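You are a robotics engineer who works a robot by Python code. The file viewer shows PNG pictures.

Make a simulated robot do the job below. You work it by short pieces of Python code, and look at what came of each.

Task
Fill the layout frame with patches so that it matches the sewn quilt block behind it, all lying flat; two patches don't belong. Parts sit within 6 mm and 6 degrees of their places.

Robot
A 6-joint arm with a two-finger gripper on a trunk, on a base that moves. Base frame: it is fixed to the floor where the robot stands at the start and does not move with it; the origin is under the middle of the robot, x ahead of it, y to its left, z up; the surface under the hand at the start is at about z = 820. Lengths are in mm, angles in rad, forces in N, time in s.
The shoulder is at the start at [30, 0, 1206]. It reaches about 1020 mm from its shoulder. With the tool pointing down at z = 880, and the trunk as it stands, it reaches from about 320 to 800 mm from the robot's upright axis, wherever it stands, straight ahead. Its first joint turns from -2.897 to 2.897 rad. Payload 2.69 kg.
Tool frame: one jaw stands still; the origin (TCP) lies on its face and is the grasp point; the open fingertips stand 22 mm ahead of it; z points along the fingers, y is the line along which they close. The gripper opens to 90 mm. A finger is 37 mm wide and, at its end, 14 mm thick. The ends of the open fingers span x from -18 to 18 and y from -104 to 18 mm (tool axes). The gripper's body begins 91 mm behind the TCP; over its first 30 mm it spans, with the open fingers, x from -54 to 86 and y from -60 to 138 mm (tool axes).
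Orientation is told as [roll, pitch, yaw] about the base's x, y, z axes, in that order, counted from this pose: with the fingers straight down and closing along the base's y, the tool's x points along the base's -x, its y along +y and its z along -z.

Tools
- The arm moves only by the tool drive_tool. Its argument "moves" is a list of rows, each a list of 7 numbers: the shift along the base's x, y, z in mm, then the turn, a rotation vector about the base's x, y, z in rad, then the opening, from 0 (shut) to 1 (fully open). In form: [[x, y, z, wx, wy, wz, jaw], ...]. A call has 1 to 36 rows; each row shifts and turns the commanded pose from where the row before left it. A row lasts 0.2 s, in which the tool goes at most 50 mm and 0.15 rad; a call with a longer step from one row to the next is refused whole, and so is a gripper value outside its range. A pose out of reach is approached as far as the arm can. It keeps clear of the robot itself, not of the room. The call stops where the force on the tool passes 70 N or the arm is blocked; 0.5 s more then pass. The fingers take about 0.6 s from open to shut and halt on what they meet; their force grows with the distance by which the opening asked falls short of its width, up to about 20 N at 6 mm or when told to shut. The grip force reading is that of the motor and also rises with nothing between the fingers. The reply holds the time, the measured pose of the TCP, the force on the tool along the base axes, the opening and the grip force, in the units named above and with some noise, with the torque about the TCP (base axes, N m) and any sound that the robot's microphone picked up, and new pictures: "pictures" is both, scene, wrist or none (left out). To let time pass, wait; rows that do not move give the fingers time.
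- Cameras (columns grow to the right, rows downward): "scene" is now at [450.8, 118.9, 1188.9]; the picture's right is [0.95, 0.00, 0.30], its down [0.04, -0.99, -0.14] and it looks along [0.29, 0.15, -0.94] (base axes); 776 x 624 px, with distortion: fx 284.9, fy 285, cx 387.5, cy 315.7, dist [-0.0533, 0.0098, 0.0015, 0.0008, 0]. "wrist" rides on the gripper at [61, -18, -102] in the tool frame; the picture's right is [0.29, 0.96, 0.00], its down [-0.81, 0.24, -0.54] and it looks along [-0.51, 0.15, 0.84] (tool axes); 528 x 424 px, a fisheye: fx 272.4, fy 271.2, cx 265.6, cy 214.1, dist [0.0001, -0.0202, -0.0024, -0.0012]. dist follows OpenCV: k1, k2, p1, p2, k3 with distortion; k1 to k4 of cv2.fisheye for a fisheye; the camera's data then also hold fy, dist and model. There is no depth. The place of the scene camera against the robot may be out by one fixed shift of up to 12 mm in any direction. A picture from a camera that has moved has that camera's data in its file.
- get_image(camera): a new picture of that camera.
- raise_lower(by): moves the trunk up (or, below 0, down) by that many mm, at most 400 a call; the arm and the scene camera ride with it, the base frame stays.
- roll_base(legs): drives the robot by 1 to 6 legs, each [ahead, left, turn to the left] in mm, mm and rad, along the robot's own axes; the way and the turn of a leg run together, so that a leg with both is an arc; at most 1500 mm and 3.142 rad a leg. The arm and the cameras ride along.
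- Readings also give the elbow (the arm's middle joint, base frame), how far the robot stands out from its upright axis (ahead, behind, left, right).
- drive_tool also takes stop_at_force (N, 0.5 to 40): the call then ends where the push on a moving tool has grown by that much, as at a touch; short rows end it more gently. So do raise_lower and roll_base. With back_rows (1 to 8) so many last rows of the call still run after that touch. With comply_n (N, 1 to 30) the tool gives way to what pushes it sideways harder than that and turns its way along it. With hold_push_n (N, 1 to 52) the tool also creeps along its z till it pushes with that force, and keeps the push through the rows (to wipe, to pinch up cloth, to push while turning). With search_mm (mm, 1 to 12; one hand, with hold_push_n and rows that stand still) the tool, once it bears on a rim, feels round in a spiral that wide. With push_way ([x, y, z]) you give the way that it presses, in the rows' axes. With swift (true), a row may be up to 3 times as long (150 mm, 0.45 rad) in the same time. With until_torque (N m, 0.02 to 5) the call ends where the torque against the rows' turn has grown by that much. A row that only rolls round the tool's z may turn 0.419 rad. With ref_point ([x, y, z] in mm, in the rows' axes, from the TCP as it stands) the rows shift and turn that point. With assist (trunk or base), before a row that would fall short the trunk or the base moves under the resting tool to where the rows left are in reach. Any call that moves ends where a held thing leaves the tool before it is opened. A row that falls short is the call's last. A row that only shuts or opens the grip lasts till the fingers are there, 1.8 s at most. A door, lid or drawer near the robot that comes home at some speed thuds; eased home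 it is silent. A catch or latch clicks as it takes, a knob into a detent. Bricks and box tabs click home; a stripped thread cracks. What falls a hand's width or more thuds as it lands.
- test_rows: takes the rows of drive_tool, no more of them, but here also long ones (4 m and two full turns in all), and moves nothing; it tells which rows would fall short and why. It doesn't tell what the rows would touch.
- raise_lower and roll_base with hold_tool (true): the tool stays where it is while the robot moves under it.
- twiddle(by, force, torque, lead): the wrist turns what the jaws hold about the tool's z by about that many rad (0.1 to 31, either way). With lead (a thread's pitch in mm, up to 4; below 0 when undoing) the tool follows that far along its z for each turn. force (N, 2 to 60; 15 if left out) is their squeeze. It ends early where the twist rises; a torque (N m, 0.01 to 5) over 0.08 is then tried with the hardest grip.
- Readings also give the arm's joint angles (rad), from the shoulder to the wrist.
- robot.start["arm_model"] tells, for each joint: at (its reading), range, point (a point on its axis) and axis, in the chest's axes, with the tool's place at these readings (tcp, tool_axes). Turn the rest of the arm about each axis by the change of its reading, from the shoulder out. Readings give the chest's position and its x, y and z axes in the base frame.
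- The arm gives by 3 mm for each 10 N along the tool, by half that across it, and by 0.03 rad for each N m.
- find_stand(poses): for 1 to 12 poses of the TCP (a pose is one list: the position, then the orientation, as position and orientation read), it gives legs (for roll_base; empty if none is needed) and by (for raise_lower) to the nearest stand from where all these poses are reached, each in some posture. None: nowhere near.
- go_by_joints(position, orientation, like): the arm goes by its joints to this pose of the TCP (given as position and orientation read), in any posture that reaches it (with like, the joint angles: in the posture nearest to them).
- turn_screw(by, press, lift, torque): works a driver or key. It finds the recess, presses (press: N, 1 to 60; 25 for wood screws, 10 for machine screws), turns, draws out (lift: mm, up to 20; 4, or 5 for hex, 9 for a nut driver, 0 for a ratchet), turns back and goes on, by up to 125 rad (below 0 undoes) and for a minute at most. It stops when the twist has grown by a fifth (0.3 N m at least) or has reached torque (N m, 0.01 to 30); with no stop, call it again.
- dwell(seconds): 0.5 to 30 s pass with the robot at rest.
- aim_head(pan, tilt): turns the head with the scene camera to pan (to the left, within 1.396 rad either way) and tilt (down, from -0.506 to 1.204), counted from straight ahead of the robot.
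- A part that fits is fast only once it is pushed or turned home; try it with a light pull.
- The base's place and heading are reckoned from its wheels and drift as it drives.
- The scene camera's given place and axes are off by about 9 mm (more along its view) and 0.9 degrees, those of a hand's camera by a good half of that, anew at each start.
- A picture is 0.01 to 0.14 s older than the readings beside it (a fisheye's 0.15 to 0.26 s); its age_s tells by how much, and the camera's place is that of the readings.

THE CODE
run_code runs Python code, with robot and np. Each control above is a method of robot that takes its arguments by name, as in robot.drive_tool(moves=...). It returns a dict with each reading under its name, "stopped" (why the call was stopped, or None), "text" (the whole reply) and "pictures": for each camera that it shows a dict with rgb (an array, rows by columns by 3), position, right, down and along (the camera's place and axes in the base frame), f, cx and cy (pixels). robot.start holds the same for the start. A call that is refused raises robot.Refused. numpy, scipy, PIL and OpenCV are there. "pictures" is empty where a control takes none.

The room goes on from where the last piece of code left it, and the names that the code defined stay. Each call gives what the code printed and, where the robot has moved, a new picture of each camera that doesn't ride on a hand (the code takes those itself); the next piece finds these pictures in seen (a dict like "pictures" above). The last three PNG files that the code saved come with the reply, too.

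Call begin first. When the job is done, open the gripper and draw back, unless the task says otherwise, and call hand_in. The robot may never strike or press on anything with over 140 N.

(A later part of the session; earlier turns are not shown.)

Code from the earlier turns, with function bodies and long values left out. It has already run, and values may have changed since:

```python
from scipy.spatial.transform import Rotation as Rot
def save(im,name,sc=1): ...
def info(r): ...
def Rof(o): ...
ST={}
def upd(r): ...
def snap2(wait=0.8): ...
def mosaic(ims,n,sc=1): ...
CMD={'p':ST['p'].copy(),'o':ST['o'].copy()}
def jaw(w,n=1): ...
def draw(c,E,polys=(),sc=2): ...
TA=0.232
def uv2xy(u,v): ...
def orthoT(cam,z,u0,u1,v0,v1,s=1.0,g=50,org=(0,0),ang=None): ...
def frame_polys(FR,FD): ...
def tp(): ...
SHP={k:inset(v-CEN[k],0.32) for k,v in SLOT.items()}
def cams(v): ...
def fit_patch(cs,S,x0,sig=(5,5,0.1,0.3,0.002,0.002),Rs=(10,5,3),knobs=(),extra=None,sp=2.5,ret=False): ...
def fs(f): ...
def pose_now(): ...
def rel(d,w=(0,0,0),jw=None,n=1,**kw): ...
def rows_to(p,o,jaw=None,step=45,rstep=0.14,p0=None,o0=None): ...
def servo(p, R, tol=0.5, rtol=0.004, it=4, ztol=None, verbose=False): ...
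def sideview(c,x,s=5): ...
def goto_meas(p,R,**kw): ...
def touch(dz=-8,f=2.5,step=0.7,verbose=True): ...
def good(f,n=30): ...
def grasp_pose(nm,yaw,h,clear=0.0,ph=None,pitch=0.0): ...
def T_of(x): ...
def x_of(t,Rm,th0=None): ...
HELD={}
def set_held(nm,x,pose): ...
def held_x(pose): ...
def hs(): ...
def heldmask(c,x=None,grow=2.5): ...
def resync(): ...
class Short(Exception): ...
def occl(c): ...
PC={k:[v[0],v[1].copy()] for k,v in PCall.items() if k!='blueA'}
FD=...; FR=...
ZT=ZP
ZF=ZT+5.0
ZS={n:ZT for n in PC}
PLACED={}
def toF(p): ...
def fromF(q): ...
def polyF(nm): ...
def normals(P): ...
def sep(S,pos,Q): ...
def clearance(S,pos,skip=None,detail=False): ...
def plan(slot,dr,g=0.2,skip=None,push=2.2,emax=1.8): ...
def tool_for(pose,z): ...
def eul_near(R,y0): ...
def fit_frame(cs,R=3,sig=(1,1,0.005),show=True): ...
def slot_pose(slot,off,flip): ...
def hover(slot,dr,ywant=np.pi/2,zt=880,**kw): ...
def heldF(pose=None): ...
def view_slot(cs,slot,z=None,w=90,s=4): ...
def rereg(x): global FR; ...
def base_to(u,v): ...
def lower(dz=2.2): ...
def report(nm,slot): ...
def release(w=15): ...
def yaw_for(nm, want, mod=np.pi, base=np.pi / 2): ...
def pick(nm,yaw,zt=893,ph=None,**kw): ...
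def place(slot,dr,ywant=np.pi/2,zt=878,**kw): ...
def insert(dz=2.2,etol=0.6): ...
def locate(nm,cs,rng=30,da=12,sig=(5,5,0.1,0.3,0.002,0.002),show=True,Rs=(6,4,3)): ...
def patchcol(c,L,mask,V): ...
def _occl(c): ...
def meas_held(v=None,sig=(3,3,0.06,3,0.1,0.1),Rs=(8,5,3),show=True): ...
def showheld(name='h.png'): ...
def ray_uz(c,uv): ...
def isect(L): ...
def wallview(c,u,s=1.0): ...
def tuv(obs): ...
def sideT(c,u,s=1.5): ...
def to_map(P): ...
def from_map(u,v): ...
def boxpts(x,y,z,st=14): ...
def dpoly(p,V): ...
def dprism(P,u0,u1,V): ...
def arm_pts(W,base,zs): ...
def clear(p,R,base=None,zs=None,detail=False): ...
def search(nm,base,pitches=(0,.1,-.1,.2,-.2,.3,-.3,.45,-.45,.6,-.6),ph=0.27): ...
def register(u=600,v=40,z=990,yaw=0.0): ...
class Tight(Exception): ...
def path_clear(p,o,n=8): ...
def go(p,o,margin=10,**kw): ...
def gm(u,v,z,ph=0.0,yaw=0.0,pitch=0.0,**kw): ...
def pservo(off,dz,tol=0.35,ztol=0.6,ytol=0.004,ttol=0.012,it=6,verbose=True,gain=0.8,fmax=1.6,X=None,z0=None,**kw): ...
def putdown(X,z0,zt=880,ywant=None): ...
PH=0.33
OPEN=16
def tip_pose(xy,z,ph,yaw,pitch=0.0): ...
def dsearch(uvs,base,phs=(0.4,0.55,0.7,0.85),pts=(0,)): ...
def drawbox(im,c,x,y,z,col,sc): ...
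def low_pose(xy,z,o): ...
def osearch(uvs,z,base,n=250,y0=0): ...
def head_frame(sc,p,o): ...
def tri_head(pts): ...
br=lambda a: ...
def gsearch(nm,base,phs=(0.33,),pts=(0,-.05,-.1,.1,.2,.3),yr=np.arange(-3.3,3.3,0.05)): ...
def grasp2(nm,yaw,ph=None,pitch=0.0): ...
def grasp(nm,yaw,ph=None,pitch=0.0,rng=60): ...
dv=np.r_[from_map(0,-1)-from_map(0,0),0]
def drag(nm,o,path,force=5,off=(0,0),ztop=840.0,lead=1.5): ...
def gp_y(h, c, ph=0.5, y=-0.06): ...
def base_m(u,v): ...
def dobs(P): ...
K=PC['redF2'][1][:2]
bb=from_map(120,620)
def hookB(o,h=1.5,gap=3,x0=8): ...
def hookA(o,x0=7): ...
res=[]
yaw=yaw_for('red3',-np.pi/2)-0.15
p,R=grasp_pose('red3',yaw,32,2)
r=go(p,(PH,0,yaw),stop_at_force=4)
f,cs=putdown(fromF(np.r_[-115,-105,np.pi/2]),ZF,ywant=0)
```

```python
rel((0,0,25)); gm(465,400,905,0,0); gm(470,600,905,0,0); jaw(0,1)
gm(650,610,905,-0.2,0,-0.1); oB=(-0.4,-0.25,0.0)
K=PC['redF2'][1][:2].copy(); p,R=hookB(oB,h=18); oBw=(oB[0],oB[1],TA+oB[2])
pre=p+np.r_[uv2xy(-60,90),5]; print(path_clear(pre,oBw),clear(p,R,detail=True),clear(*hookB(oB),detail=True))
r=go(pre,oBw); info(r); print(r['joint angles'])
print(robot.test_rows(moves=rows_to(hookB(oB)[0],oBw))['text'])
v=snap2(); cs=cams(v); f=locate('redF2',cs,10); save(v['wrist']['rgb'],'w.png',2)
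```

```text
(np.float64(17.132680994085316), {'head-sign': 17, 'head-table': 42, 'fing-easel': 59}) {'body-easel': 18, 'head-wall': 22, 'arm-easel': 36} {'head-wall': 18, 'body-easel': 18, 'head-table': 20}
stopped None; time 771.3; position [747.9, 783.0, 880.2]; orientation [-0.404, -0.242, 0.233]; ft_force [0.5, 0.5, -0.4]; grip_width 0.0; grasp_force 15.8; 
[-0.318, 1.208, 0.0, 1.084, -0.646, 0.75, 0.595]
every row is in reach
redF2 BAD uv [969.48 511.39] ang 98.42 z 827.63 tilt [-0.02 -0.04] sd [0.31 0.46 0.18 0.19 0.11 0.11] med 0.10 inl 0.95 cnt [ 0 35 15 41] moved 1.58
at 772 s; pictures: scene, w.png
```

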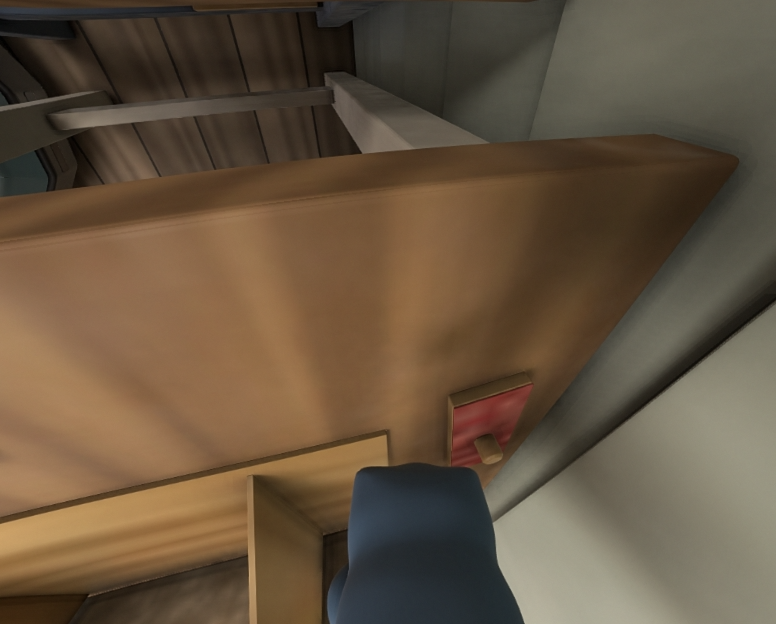

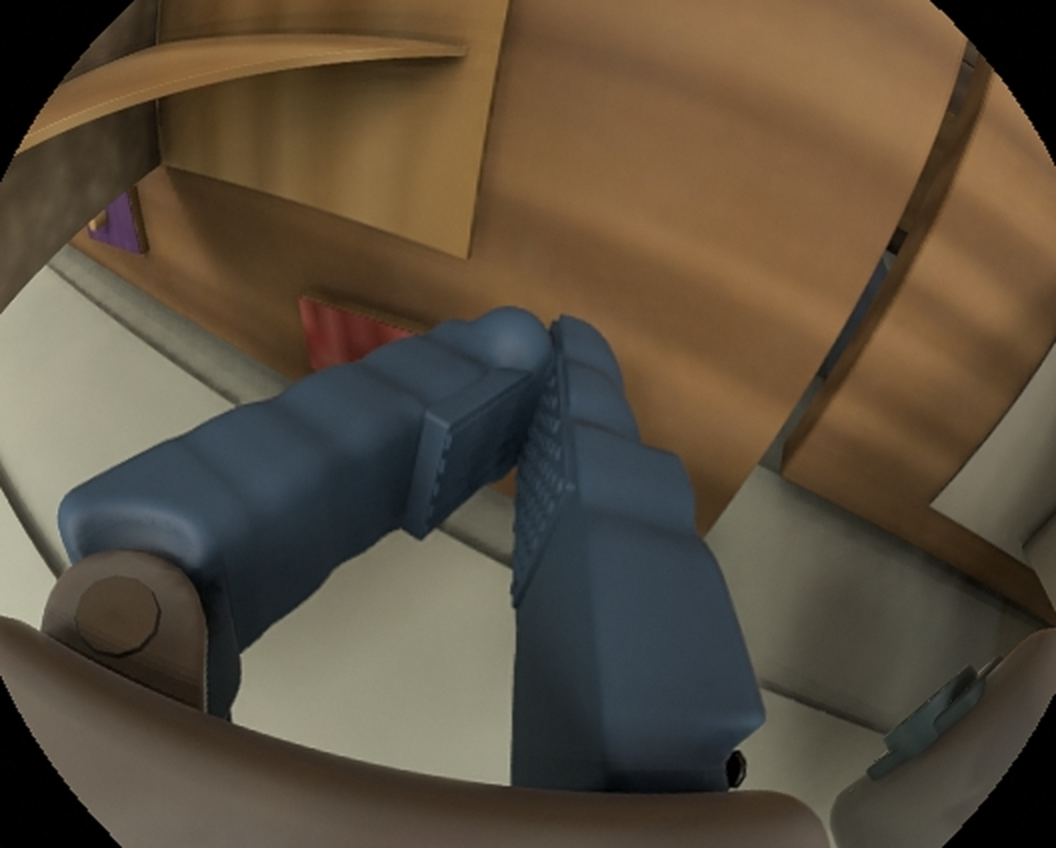

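```python
p0,R=hookB(oB,gap=4); p=p0+[0,0,18]
r=go(p,oBw,stop_at_force=4,step=10); info(r); assert not r['stopped']; print(servo(p,R,1.0,0.01,2))
cs=cams(snap2()); f=locate('redF2',cs,6)
r=rel((0,0,-13),n=4,stop_at_force=4); assert not r['stopped']
q,st=touch(-10); print('above plan',q[2]-p0[2]); rel((0,0,1.5))
r=rel(-dv*30,n=8,stop_at_force=6); info(r)
PC['redF2'][1][:2]-=dv[:2]*24
v=snap2(); cs=cams(v); f=locate('redF2',cs,28,sig=(3,3,0.1,3,0.1,0.1)); save(v['wrist']['rgb'],'w.png',2)
```

```text
stopped None; time 777.9; position [833.4, 701.7, 876.4]; orientation [-0.405, -0.243, 0.234]; ft_force [-0.4, 0.3, -0.1]; grip_width 0.0; grasp_force 16.0; 
(array([-0.04019331,  0.75248988,  0.19333923]), array([-0.00515794,  0.00086363,  0.00044734]))
redF2 OK uv [969.92 509.79] ang 98.49 z 827.48 tilt [-0.03 -0.02] sd [0.03 0.04 0.06 0.05 0.07 0.1 ] med 0.08 inl 1.00 cnt [23 58 30 80] moved 0.18
touch True [972.64 489.44] 853.85 [-0.18, -0.18, 0.23]
above plan -3.3888347659639066
stopped None; time 787.8; position [827.7, 729.4, 856.1]; orientation [-0.399, -0.251, 0.23]; ft_force [-1.2, 0.2, 0.0]; grip_width 0.0; grasp_force 15.7; 
redF2 OK uv [963.57 529.78] ang 98.83 z 827.60 tilt [-0.07  0.07] sd [0.05 0.06 0.07 0.08 0.09 0.21] med 0.12 inl 1.00 cnt [ 4 38 30 78] moved 7.51
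at 789 s; pictures: scene, w.png
```

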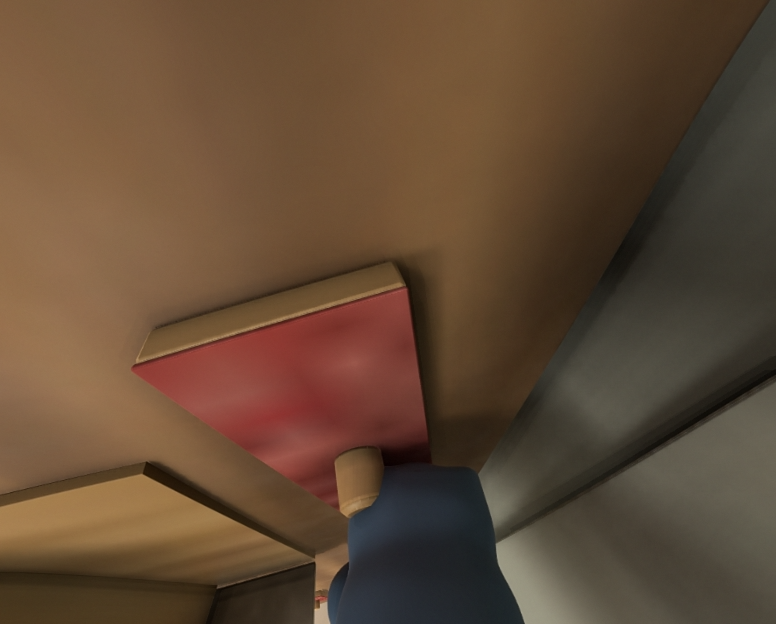

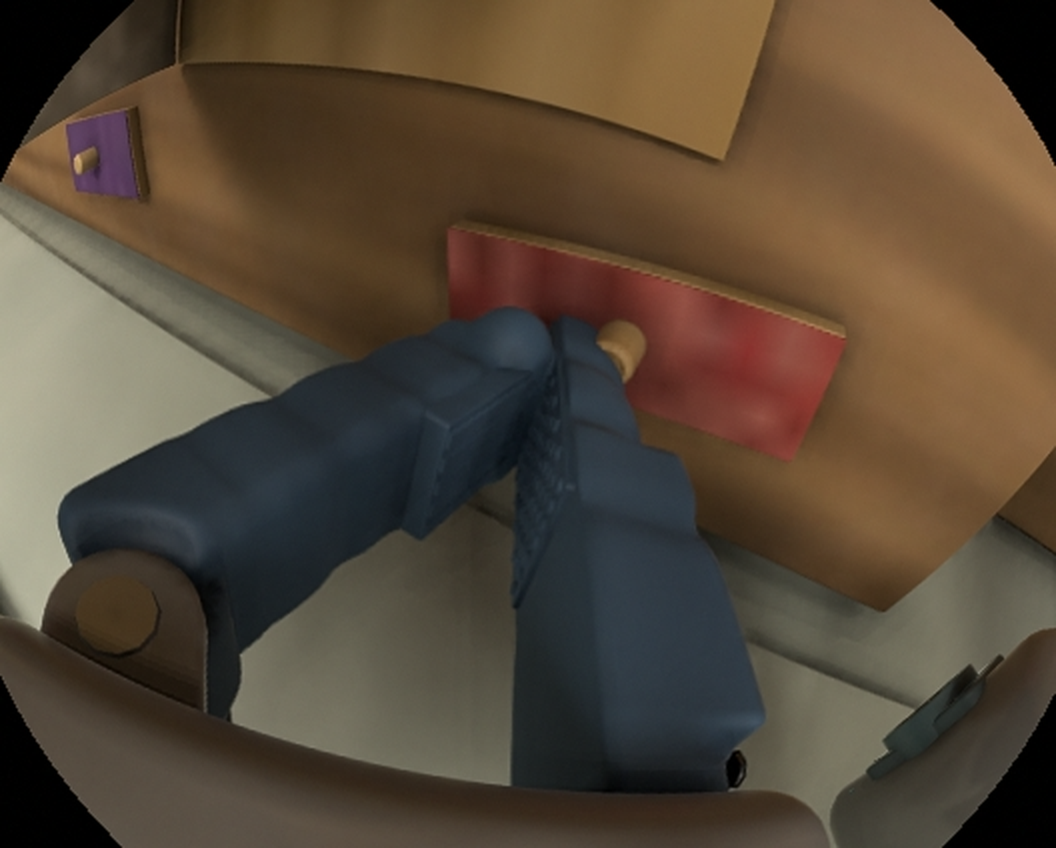

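```python
du=np.r_[from_map(1,0)-from_map(0,0),0]
def knob_tool(nm):
    q,Q=tp(); return Q.T@(np.r_[PC[nm][1][:2],839]-q)
def push_steps(nm,dirn,n,step=20,x0=1.0):
    for i in range(n):
        kt=knob_tool(nm); q,Q=tp(); xh=np.r_[Q[:2,0],0]; xh/=np.linalg.norm(xh); print('knob in tool',kt.round(1),clear(q,Q,detail=True))
        if abs(kt[0]-x0)>3: rel(-dirn*3); r=rel(xh*(kt[0]-x0),n=4,stop_at_force=5); r=rel(dirn*3)
        assert clear(CMD['p']+dirn*step,Rof(CMD['o']))>8,clear(CMD['p']+dirn*step,Rof(CMD['o']),detail=True)
        r=rel(dirn*step,n=6,stop_at_force=6); assert not r['stopped']
        PC[nm][1][:2]+=dirn[:2]*step; cs=cams(snap2(0.5)); f=locate(nm,cs,step+3); assert f
push_steps('redF2',-dv,3,18)
print(to_map(np.r_[PC['redF2'][1][:2],0]))
```

```text
knob in tool [13.1 15.1  8.5] {'head-wall': 17, 'head-table': 19, 'body-easel': 31}
redF2 OK uv [952.07 547.69] ang 99.08 z 827.59 tilt [-0.03  0.02] sd [0.04 0.05 0.07 0.05 0.07 0.1 ] med 0.08 inl 1.00 cnt [ 4 36 30 79] moved 11.5
knob in tool [12.3 15.1  9.1] {'head-table': 19, 'head-wall': 30, 'head-sign': 38}
redF2 OK uv [940.53 566.21] ang 99.56 z 827.54 tilt [-0.03  0.02] sd [0.04 0.06 0.07 0.05 0.07 0.1 ] med 0.10 inl 1.00 cnt [ 3 36 30 78] moved 11.55
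knob in tool [12.1 15.3  8. ] {'head-table': 18, 'head-sign': 26, 'head-wall': 41}
redF2 OK uv [929.18 583.72] ang 100.29 z 827.61 tilt [-0.04  0.02] sd [0.04 0.06 0.07 0.06 0.07 0.1 ] med 0.09 inl 1.00 cnt [ 3 37 30 77] moved 11.35
[928.70730216 575.68298216   0.        ]
at 802 s; pictures: scene
```

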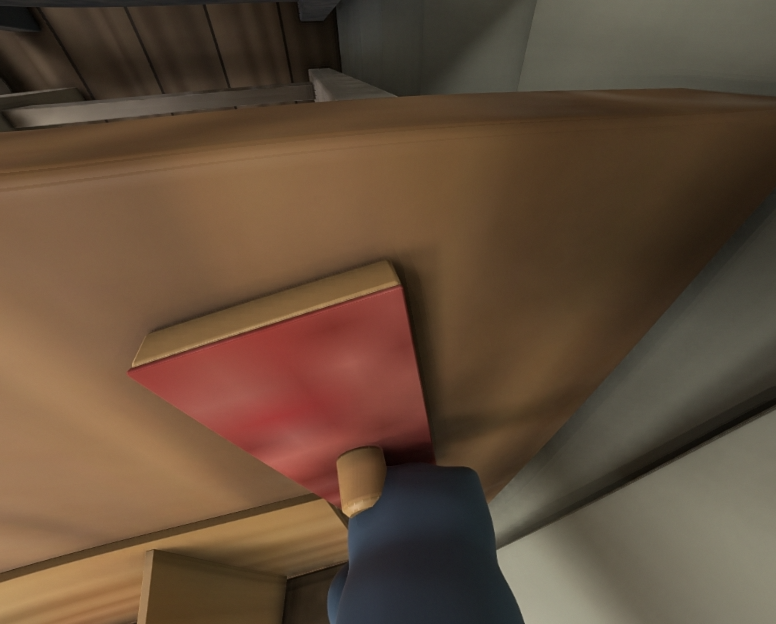

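```python
rel(dv*4); rel((0,0,30)); r=rel(-du*60,n=3); jaw(OPEN,1)
b=tuple(to_map(np.r_[ST['r']['robot x, y, heading'][:2],0])[:2]); print(b)
gsearch('redF2',b,pts=(0,0.04,-0.04,0.08,-0.08),yr=np.arange(-3.3,3.3,0.05))
```

```text
(np.float64(121.09937891427752), np.float64(622.4370950012565))
   redF2 roll 0.33 pitch 0 yaw -2.75 {'head-easel': 16, 'head-wall': 19, 'body-wall': 22}
   redF2 roll 0.33 pitch 0.04 yaw -3.00 {'body-wall': 17, 'head-easel': 18, 'head-wall': 49}
   redF2 roll 0.33 pitch -0.04 yaw -2.80 {'body-wall': 16, 'head-wall': 19, 'head-easel': 21}
   redF2 roll 0.33 pitch 0.08 yaw -3.05 {'head-easel': 20, 'body-wall': 20, 'head-wall': 60}
   redF2 roll 0.33 pitch -0.08 yaw -2.75 {'head-wall': 9, 'body-wall': 14, 'head-easel': 32}
at 806 s; pictures: scene
```

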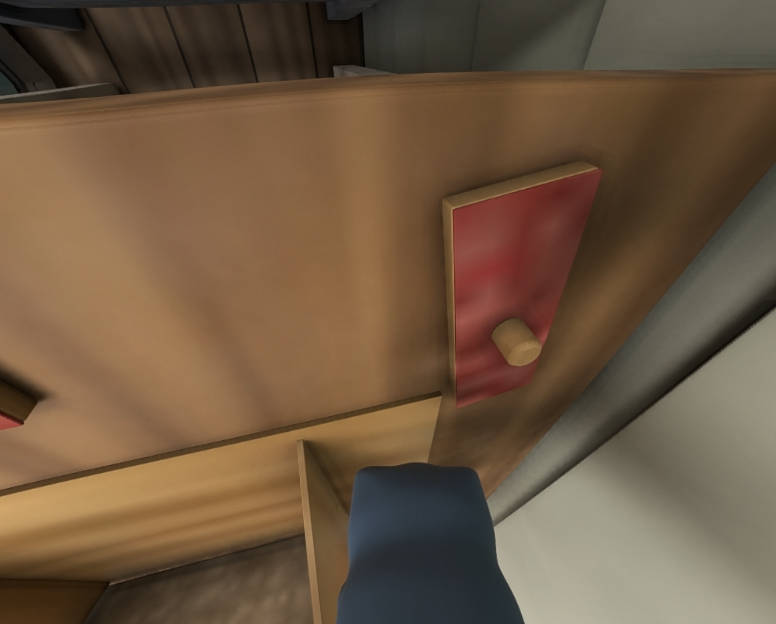

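```python
gm(800,600,905,-0.2,0,-0.1); gm(660,660,905,0,0); gm(640,680,905,0,-1.4); gm(660,680,905,0,-2.78); gm(760,620,895,PH,-2.78)
yaw=TA-2.77; p,R=grasp_pose('redF2',yaw,32,2); print(clear(p,R,detail=True),ST['r']['joint angles'])
r=go(p+np.r_[uv2xy(-15,40),0],(PH,0,yaw),stop_at_force=4,step=20); assert not r['stopped']
r=go(p,(PH,0,yaw),stop_at_force=4,step=10); assert not r['stopped']; print(ST['r']['joint angles'])
f,cs=grasp('redF2',yaw,rng=20); showheld()
```

```text
Traceback (most recent call last):
  File "code81", line 2, in <module>
    gm(800,600,905,-0.2,0,-0.1); gm(660,660,905,0,0); gm(640,680,905,0,-1.4); gm(660,680,905,0,-2.78); gm(760,620,895,PH,-2.78)
                                                                                                       ~~^^^^^^^^^^^^^^^^^^^^^^
  File "code54", line 12, in gm
    def gm(u,v,z,ph=0.0,yaw=0.0,pitch=0.0,**kw): return go(np.r_[from_map(u,v),z],(ph,pitch,TA+yaw),**kw)
                                                        ~~^^^^^^^^^^^^^^^^^^^^^^^^^^^^^^^^^^^^^^^^^^^^^^^
  File "code54", line 11, in go
    return _go(p,o,**kw)
  File "code38", line 13, in go
    if 'every row is in reach' not in t: raise Short(t)
                                         ^^^^^^^^^^^^^^
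Short: would fall short: row 1, 2, 3 (row 1: joint 6 at its end (1 is at the shoulder); short by 9.0 mm and 0.052 rad; another posture of the arm reaches the last pose; with assist the robot looks for a place from which the rows are in reach)
at 813 s; pictures: scene
```

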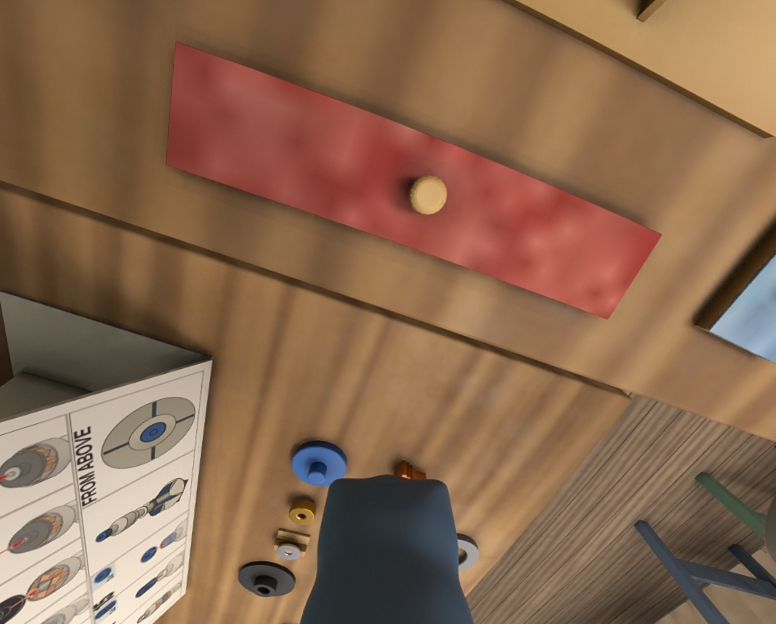

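```python
gm(660,680,905,0,0); gm(660,680,905,0,3.0)
yaw=TA+3.26; pt=0.05
p,R=grasp_pose('redF2',yaw,32,2,PH,pt); print(clear(p,R,detail=True),clear(*grasp_pose('redF2',yaw,0,0,PH,pt),detail=True))
gm(720,650,895,PH,3.0); gm(820,625,890,PH,3.26,pt); print(ST['r']['joint angles'])
r=go(p+np.r_[uv2xy(-15,40),0],(PH,pt,yaw),stop_at_force=4,step=20); assert not r['stopped']
r=go(p,(PH,pt,yaw),stop_at_force=4,step=10); assert not r['stopped']; print(ST['r']['joint angles'])
f,cs=grasp('redF2',yaw,PH,pt,rng=20); showheld()
```

```text
{'head-easel': 3, 'body-wall': 17, 'head-wall': 53} {'body-wall': 17, 'head-easel': 19, 'head-wall': 53}
[-0.365, 1.054, 0.0, 1.363, -0.497, 0.745, -2.742]
Traceback (most recent call last):
  File "code82", line 7, in <module>
    r=go(p,(PH,pt,yaw),stop_at_force=4,step=10); assert not r['stopped']; print(ST['r']['joint angles'])
  File "code54", line 10, in go
    if m<margin: raise Tight(str(d))
                 ^^^^^^^^^^^^^^^^^^^
Tight: {'head-easel': 3, 'body-wall': 17, 'head-wall': 53}
at 830 s; pictures: scene
```

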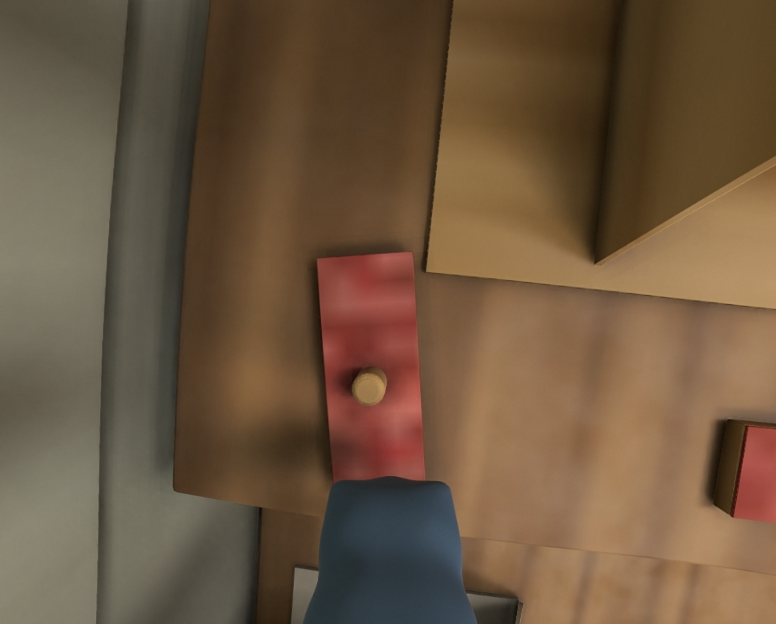

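```python
cs=cams(snap2()); f=locate('redF2',cs,10); assert f
p,R=grasp_pose('redF2',yaw,15,2.2,PH,pt); print(clear(p,R,detail=True))
r=go(p+np.r_[uv2xy(-5,25),2],(PH,pt,yaw),stop_at_force=4,step=10); assert not r['stopped']
r=go(p,(PH,pt,yaw),stop_at_force=4,step=8,margin=8); assert not r['stopped']
f,cs=grasp2('redF2',yaw,PH,pt); showheld()
r=rel(-dv*25-du*10,n=3,stop_at_force=4); r=rel((0,0,20))
```

```text
redF2 OK uv [929.14 583.61] ang 100.26 z 827.50 tilt [-0.02 -0.01] sd [0.05 0.09 0.08 0.14 0.11 0.11] med 0.11 inl 1.00 cnt [30 68  4 54] moved 0.12
{'head-easel': 9, 'body-wall': 17, 'head-wall': 53}
tip height 2.17 width 10.1 force 19.4
held OK uv [929.89 581.79] ang 101.89 z 841.39 tilt [5.98 2.07] sd [0.1  0.09 0.16 0.32 0.38 0.58] med 0.11 inl 0.90 cnt [20 43  5 17] | in hand t [ 0.62 -9.82 20.54] lean y 25.75 x 3.16 deg w 10.1
STOPPED stopped in row 1: the held thing left the tool; the commanded pose is now the measured one
at 845 s; pictures: scene, h.png
```

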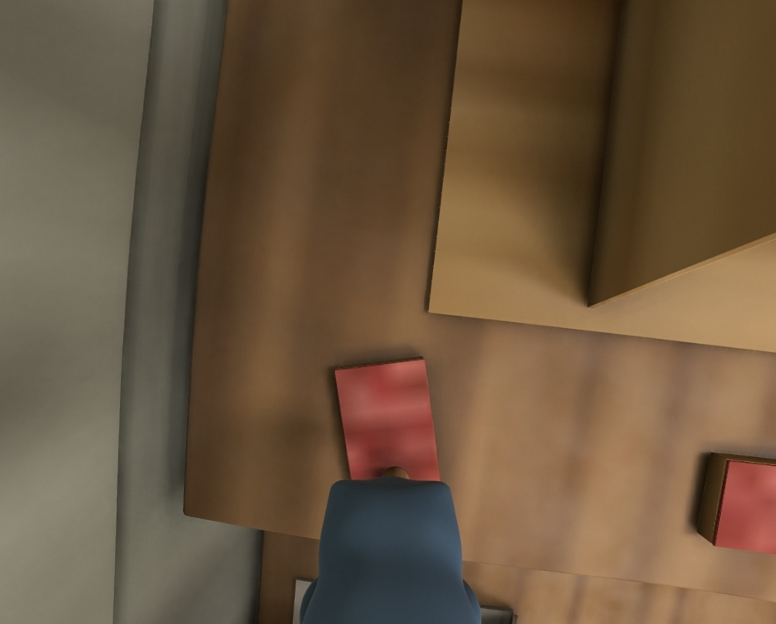

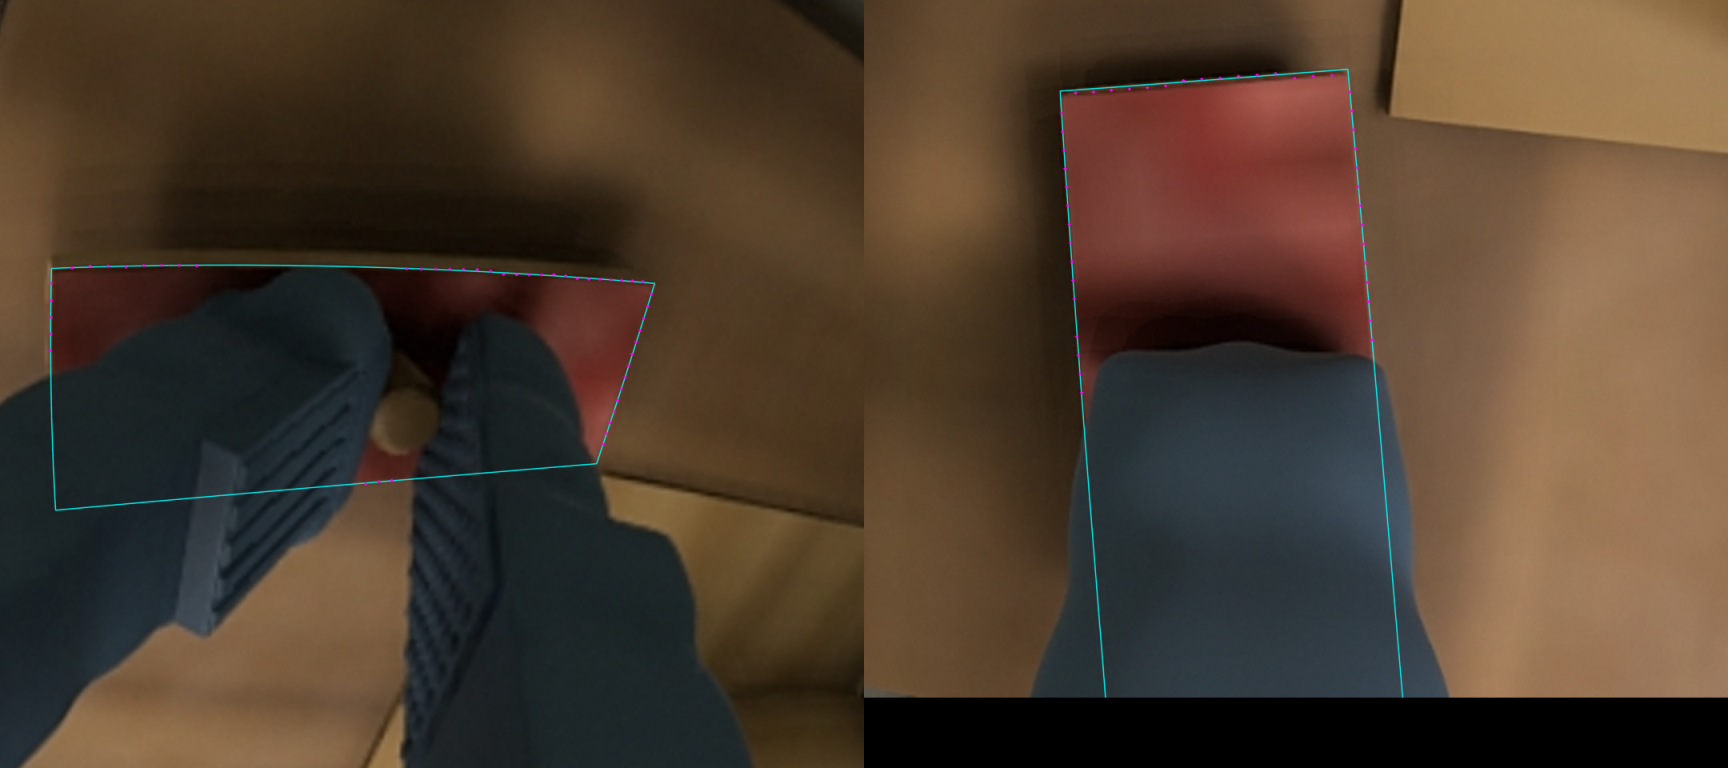

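```python
x=held_x(tp()); HELD.clear(); PC['redF2'][1]=x[:3].copy(); jaw(OPEN,1)
v=snap2(); cs=cams(v); f=locate('redF2',cs,25,sig=(3,3,0.1,3,0.1,0.1)); print(to_map(np.r_[PC['redF2'][1][:2],0]))
save(mosaic([orthoT(c,820,820,1040,480,720,3.5,20) for c in cs],2),'o.png')
```

```text
redF2 OK uv [917.33 610.95] ang 105.14 z 827.39 tilt [-0.26 -0.22] sd [0.08 0.08 0.16 0.35 0.51 0.75] med 0.12 inl 1.00 cnt [23 59 11 27] moved 5.82
[916.86338258 602.92142986   0.        ]
at 846 s; pictures: scene, o.png
```

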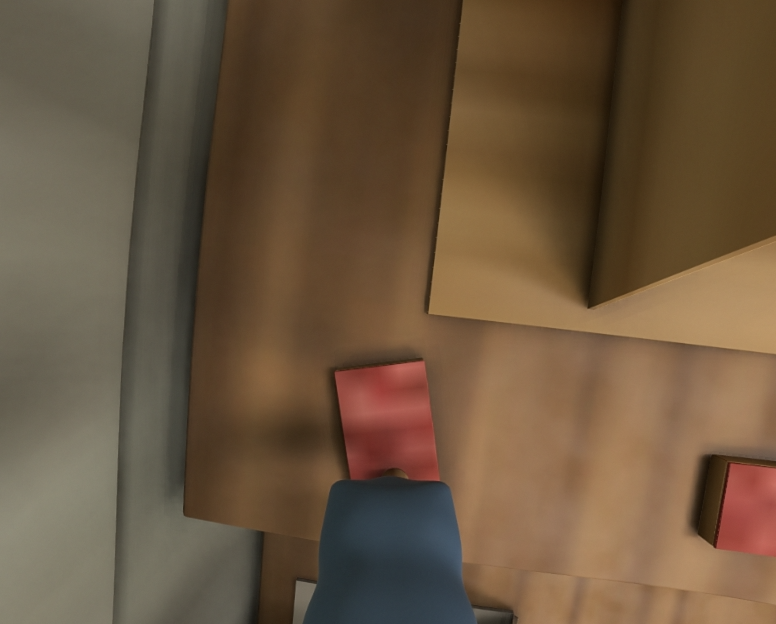

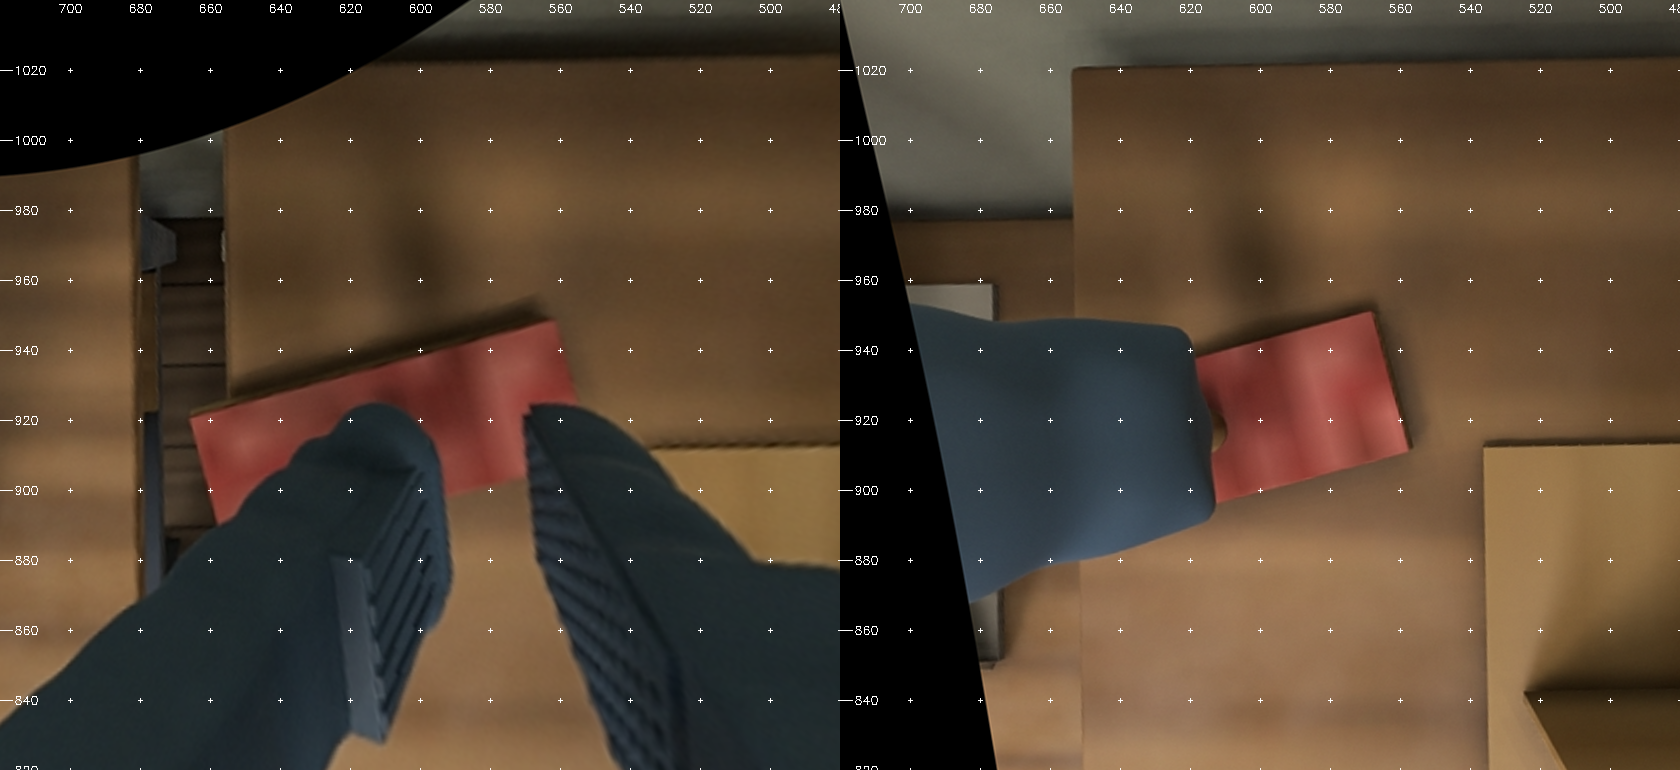

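```python
PH=0.31
def grasp2(nm,yaw,ph=None,pitch=0.0,lift=9):
    gp=lambda h,c:grasp_pose(nm,yaw,h,c,ph,pitch)
    p,R=gp(15,2.2); goto_meas(p,R); servo(p,R,0.9,0.01,it=3)
    cs=cams(snap2(0.5)); t,p0=PC[nm]; f=fit_patch(cs,SHP[t],np.r_[p0,ZS[nm],0,0],sig=(1,1,.02,.3,.002,.002),Rs=(4,3))
    assert f is not None and f['cnt'].sum()>=12 and f['inl']>0.55 and np.linalg.norm(f['x'][:2]-p0[:2])<1.5,'not confirmed '+fs(f)
    p,R=gp(3,1.6); r=goto_meas(p,R,n=3,stop_at_force=4); assert not r['stopped'],'hit'; servo(p,R,0.8,0.008,it=2,ztol=1.5)
    touch(-6,verbose=False); jaw(12.7,1)
    for i in range(3):
        q,Q=pose_now(); tipz=(q+22*Q[:,2])[2]-ZS[nm]; Fz=ST['r']['mean force'][2]
        if Fz>2.0: break
        rel((0,0,-max(0.8,min(1.6,tipz-0.2))),n=2)
    q,Q=pose_now(); tipz=(q+22*Q[:,2])[2]-ZS[nm]; Fz=ST['r']['mean force'][2]
    r=jaw(0,1); w=r['grip_width']; print('tip height %.2f push %.1f width %.1f force %.1f'%(tipz,Fz,w,r['grasp_force']))
    if not 8.5<w<13.5:
        rel((0,0,18)); jaw(OPEN,1); raise RuntimeError('no grip')
    x=np.r_[PC[nm][1],ZS[nm],0,0]; pose=tp(); set_held(nm,x,pose)
    n=HELD['R'][:,2]; a=np.arctan2(n[1],-n[2]); HELD['R']=Rot.from_rotvec([0.34-a,0,0]).as_matrix()@HELD['R']; HELD['t']=np.r_[HELD['t'][0],-9.0,19.2]
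    for sl,k in list(PLACED.items()):
        if k==nm: PLACED.pop(sl)
    r=rel((0,0,lift),n=3); assert not r['stopped']
    meas_held(sig=(3,3,0.06,3,0.1,0.1),Rs=(10,6,4,3)); upd(robot.dwell(seconds=2))
    return meas_held(sig=(3,3,0.06,3,0.1,0.1),Rs=(5,3))
yaw=TA+3.26; print(clear(*grasp_pose('redF2',yaw,15,2.2),detail=True))
f,cs=grasp2('redF2',yaw,lift=6)
```

```text
{'body-wall': 23, 'head-easel': 30, 'arm-wall': 56}
tip height 0.29 push 3.1 width 10.7 force 19.7
held OK uv [917.3  609.71] ang 105.02 z 832.02 tilt [-0.39  0.23] sd [0.08 0.07 0.14 0.25 0.32 0.5 ] med 0.14 inl 1.00 cnt [30 42  5 18] | in hand t [ 1.9  -8.91 19.47] lean y 17.53 x 0.49 deg w 10.2
held OK uv [917.3  609.72] ang 105.04 z 832.00 tilt [-0.4   0.26] sd [0.08 0.07 0.14 0.25 0.31 0.5 ] med 0.12 inl 1.00 cnt [30 42  5 18] | in hand t [ 1.9  -8.93 19.49] lean y 17.53 x 0.53 deg w 10.2
at 867 s; pictures: scene
```

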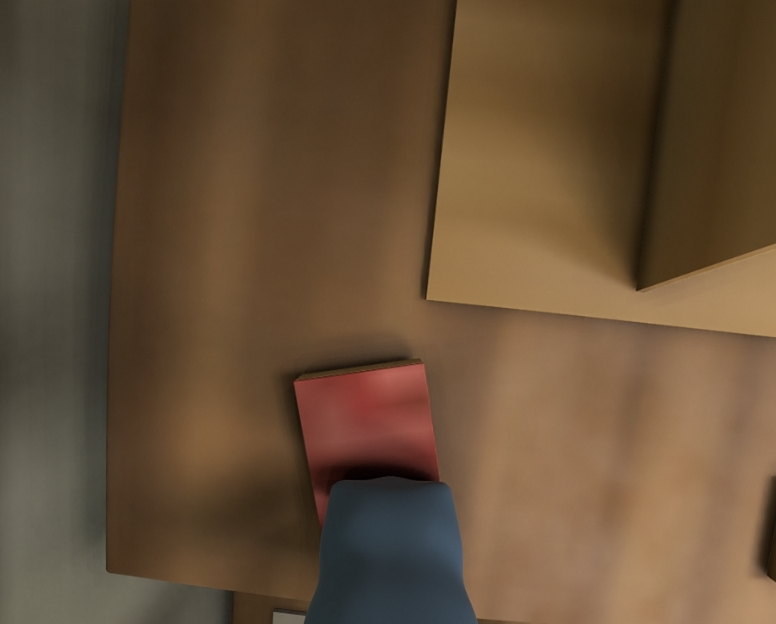

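```python
def carry(pts,z=882,step=28):
    for u,v,ph,yw in pts:
        r=gm(u,v,z,ph,yw,step=step,rstep=0.1)
        if r['stopped']: raise RuntimeError(r['stopped'])
rel((0,0,12),n=2)
carry([(860,605,0.31,3.2),(720,600,0.25,2.4),(600,600,0.15,1.7),(475,600,0.1,1.2),(462,585,0.1,0.0),(455,420,0.25,0.0),(455,320,0.31,-0.1)])
f,cs=meas_held(Rs=(5,3))
f,cs=putdown(np.r_[from_map(455,312),FR[2]+np.pi/2+np.pi*np.round((f['x'][2]-FR[2]-np.pi/2)/np.pi)],ZT,zt=860)
```

```text
Traceback (most recent call last):
  File "code86", line 7, in <module>
    carry([(860,605,0.31,3.2),(720,600,0.25,2.4),(600,600,0.15,1.7),(475,600,0.1,1.2),(462,585,0.1,0.0),(455,420,0.25,0.0),(455,320,0.31,-0.1)])
    ~~~~~^^^^^^^^^^^^^^^^^^^^^^^^^^^^^^^^^^^^^^^^^^^^^^^^^^^^^^^^^^^^^^^^^^^^^^^^^^^^^^^^^^^^^^^^^^^^^^^^^^^^^^^^^^^^^^^^^^^^^^^^^^^^^^^^^^^^^^^
  File "code86", line 4, in carry
    r=gm(u,v,z,ph,yw,step=step,rstep=0.1)
  File "code54", line 12, in gm
    def gm(u,v,z,ph=0.0,yaw=0.0,pitch=0.0,**kw): return go(np.r_[from_map(u,v),z],(ph,pitch,TA+yaw),**kw)
                                                        ~~^^^^^^^^^^^^^^^^^^^^^^^^^^^^^^^^^^^^^^^^^^^^^^^
  File "code54", line 10, in go
    if m<margin: raise Tight(str(d))
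                 ^^^^^^^^^^^^^^^^^^^
Tight: {'reach': -99, 'body-wall': 34, 'body-easel': 36}
at 868 s; pictures: scene
```

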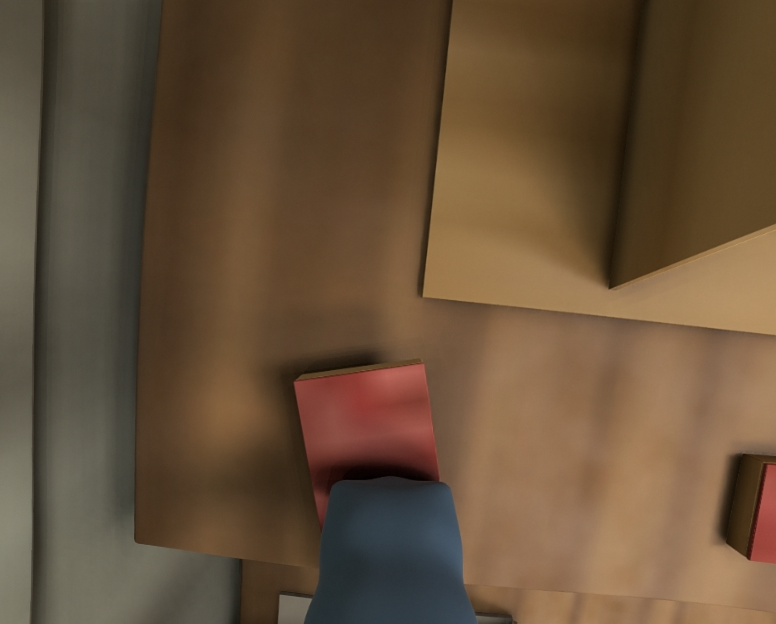

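```python
print(CMD['o'])
def fixyaw():
    q=ST['r']['joint angles']; y=ST['r']['robot x, y, heading'][2]-q[0]-q[6]-q[4]*np.cos(q[5]); CMD['o'][2]+=2*np.pi*np.round((y-CMD['o'][2])/2/np.pi)
_go2=go
def go(p,o,**kw):
    fixyaw(); return _go2(p,o,**kw)
fixyaw(); print(CMD['o'])
carry([(860,605,0.31,3.2),(720,600,0.25,2.4),(600,600,0.15,1.7),(475,600,0.1,1.2),(462,585,0.1,0.0),(455,420,0.25,0.0),(455,320,0.31,-0.1)])
f,cs=meas_held(Rs=(5,3))
f,cs=putdown(np.r_[from_map(455,312),FR[2]+np.pi/2+np.pi*np.round((f['x'][2]-FR[2]-np.pi/2)/np.pi)],ZT,zt=860)
```

```text
[ 0.313  0.008 -2.796]
[0.313      0.008      3.48718531]
held OK uv [452.66 324.71] ang -86.86 z 861.96 tilt [-0.4 -0. ] sd [0.08 0.06 0.14 0.29 0.3  0.63] med 0.16 inl 1.00 cnt [30 51  4 13] | in hand t [ 1.73 -8.93 19.77] lean y 18.07 x -0.24 deg w 10.2
redF2 OK uv [454.48 318.84] ang -89.56 z 827.31 tilt [0.21 0.19] sd [0.09 0.07 0.16 0.32 0.43 0.63] med 0.13 inl 1.00 cnt [27 59  9 23] moved 0.56
at 893 s; pictures: scene
```

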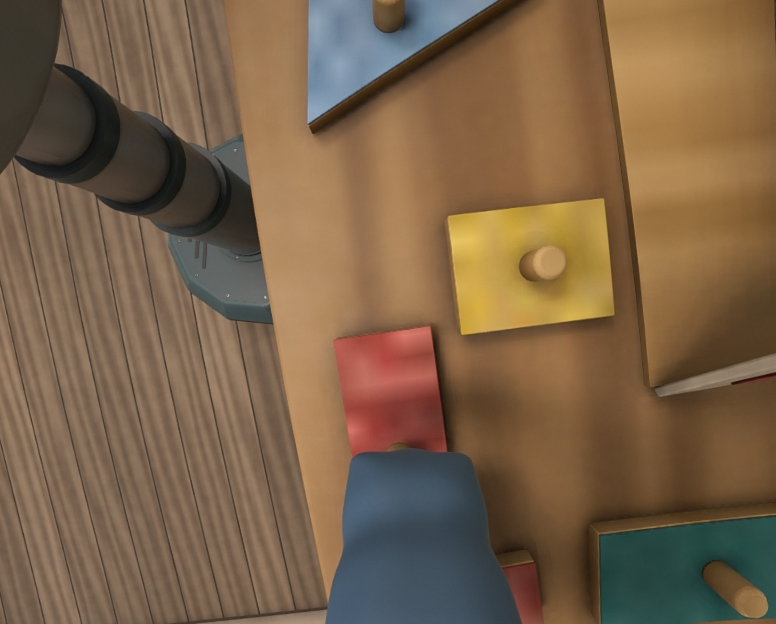

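```python
rel((0,0,25)); gm(455,420,900,0.1,0); gm(470,600,900,0.1,0); gm(480,605,900,0.1,1.5)
yaw=yaw_for('long2',np.pi/2,base=0); f,cs=pick('long2',yaw,rng=20); assert f
rel((0,0,26),n=3)
carry([(600,602,0.2,1.7),(478,600,0.1,1.4),(465,585,0.12,0.0),(462,560,0.25,0.0)],z=886)
f,cs=meas_held(Rs=(5,3))
```

```text
long2 OK uv [678.8  599.62] ang 91.71 z 827.21 tilt [0.01 0.02] sd [0.08 0.05 0.05 0.14 0.11 0.09] med 0.12 inl 1.00 cnt [113  15  67  30] moved 0.38
tip height 0.30 push 3.3 width 10.4 force 19.9
held OK uv [675.77 599.35] ang 91.83 z 835.04 tilt [0.45 0.  ] sd [0.08 0.06 0.05 0.12 0.31 0.14] med 0.10 inl 1.00 cnt [93 15 48 30] | in hand t [ 0.01 -8.93 19.82] lean y 17.68 x 0.59 deg w 10.4
held OK uv [675.77 599.34] ang 91.83 z 835.04 tilt [ 0.49 -0.04] sd [0.08 0.06 0.05 0.12 0.32 0.14] med 0.11 inl 1.00 cnt [91 15 49 30] | in hand t [ 0.01 -8.93 19.82] lean y 17.73 x 0.61 deg w 10.4
held OK uv [461.25 563.29] ang 0.13 z 864.30 tilt [-4.   -0.46] sd [0.07 0.09 0.06 0.13 0.15 0.31] med 0.11 inl 1.00 cnt [103  15  46  30] | in hand t [ 0.05 -8.97 19.84] lean y 17.99 x -0.05 deg w 10.4
at 929 s; pictures: scene
```

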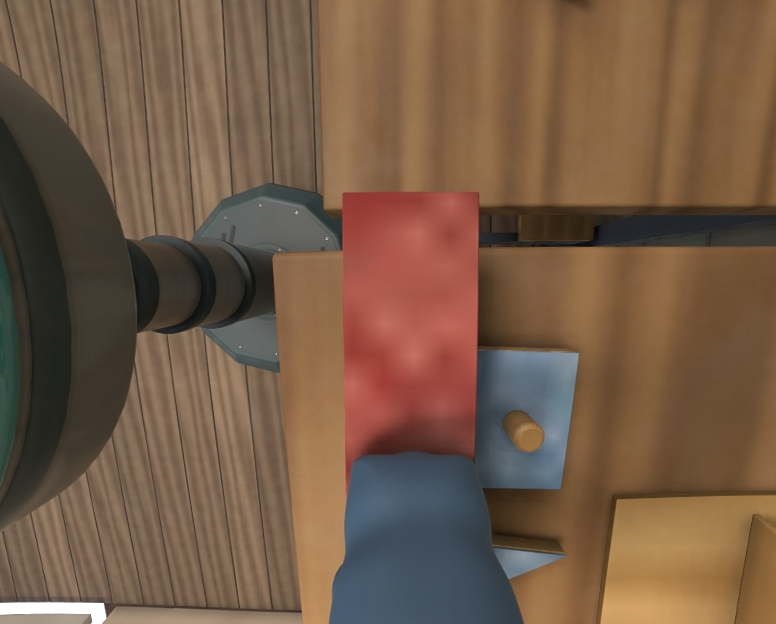

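```python
carry([(462,560,0.31,0.0)],z=890)
r=base_m(120,60)
f,cs=meas_held(Rs=(5,3))
go(np.r_[from_map(590,30),950],(0.31,0,TA),step=30)
cs=cams(snap2()); x=fit_frame(cs,R=14,sig=(10,10,0.03))
F=frame_polys(x,FD); save(draw(cs[1],[],[F['o']],1.5),'s.png')
```

```text
stopped None; time 933.5; position [453.2, 106.2, 890.2]; orientation [0.306, 0.01, 0.229]; ft_force [-0.3, -0.5, 0.2]; grip_width 10.4; grasp_force 19.9; 
base [125.5  56.3] 0.003
held OK uv [465.66  -2.41] ang 0.29 z 867.83 tilt [-0.69  0.35] sd [0.07 0.1  0.06 0.14 0.16 0.33] med 0.12 inl 1.00 cnt [99 15 41 27] | in hand t [ 0.04 -9.02 19.87] lean y 18.00 x -0.01 deg w 10.4
frame shift [7.87 3.24] deg 0.250 med 0.06 [ 93  32  79 115]
at 937 s; pictures: scene, s.png
```

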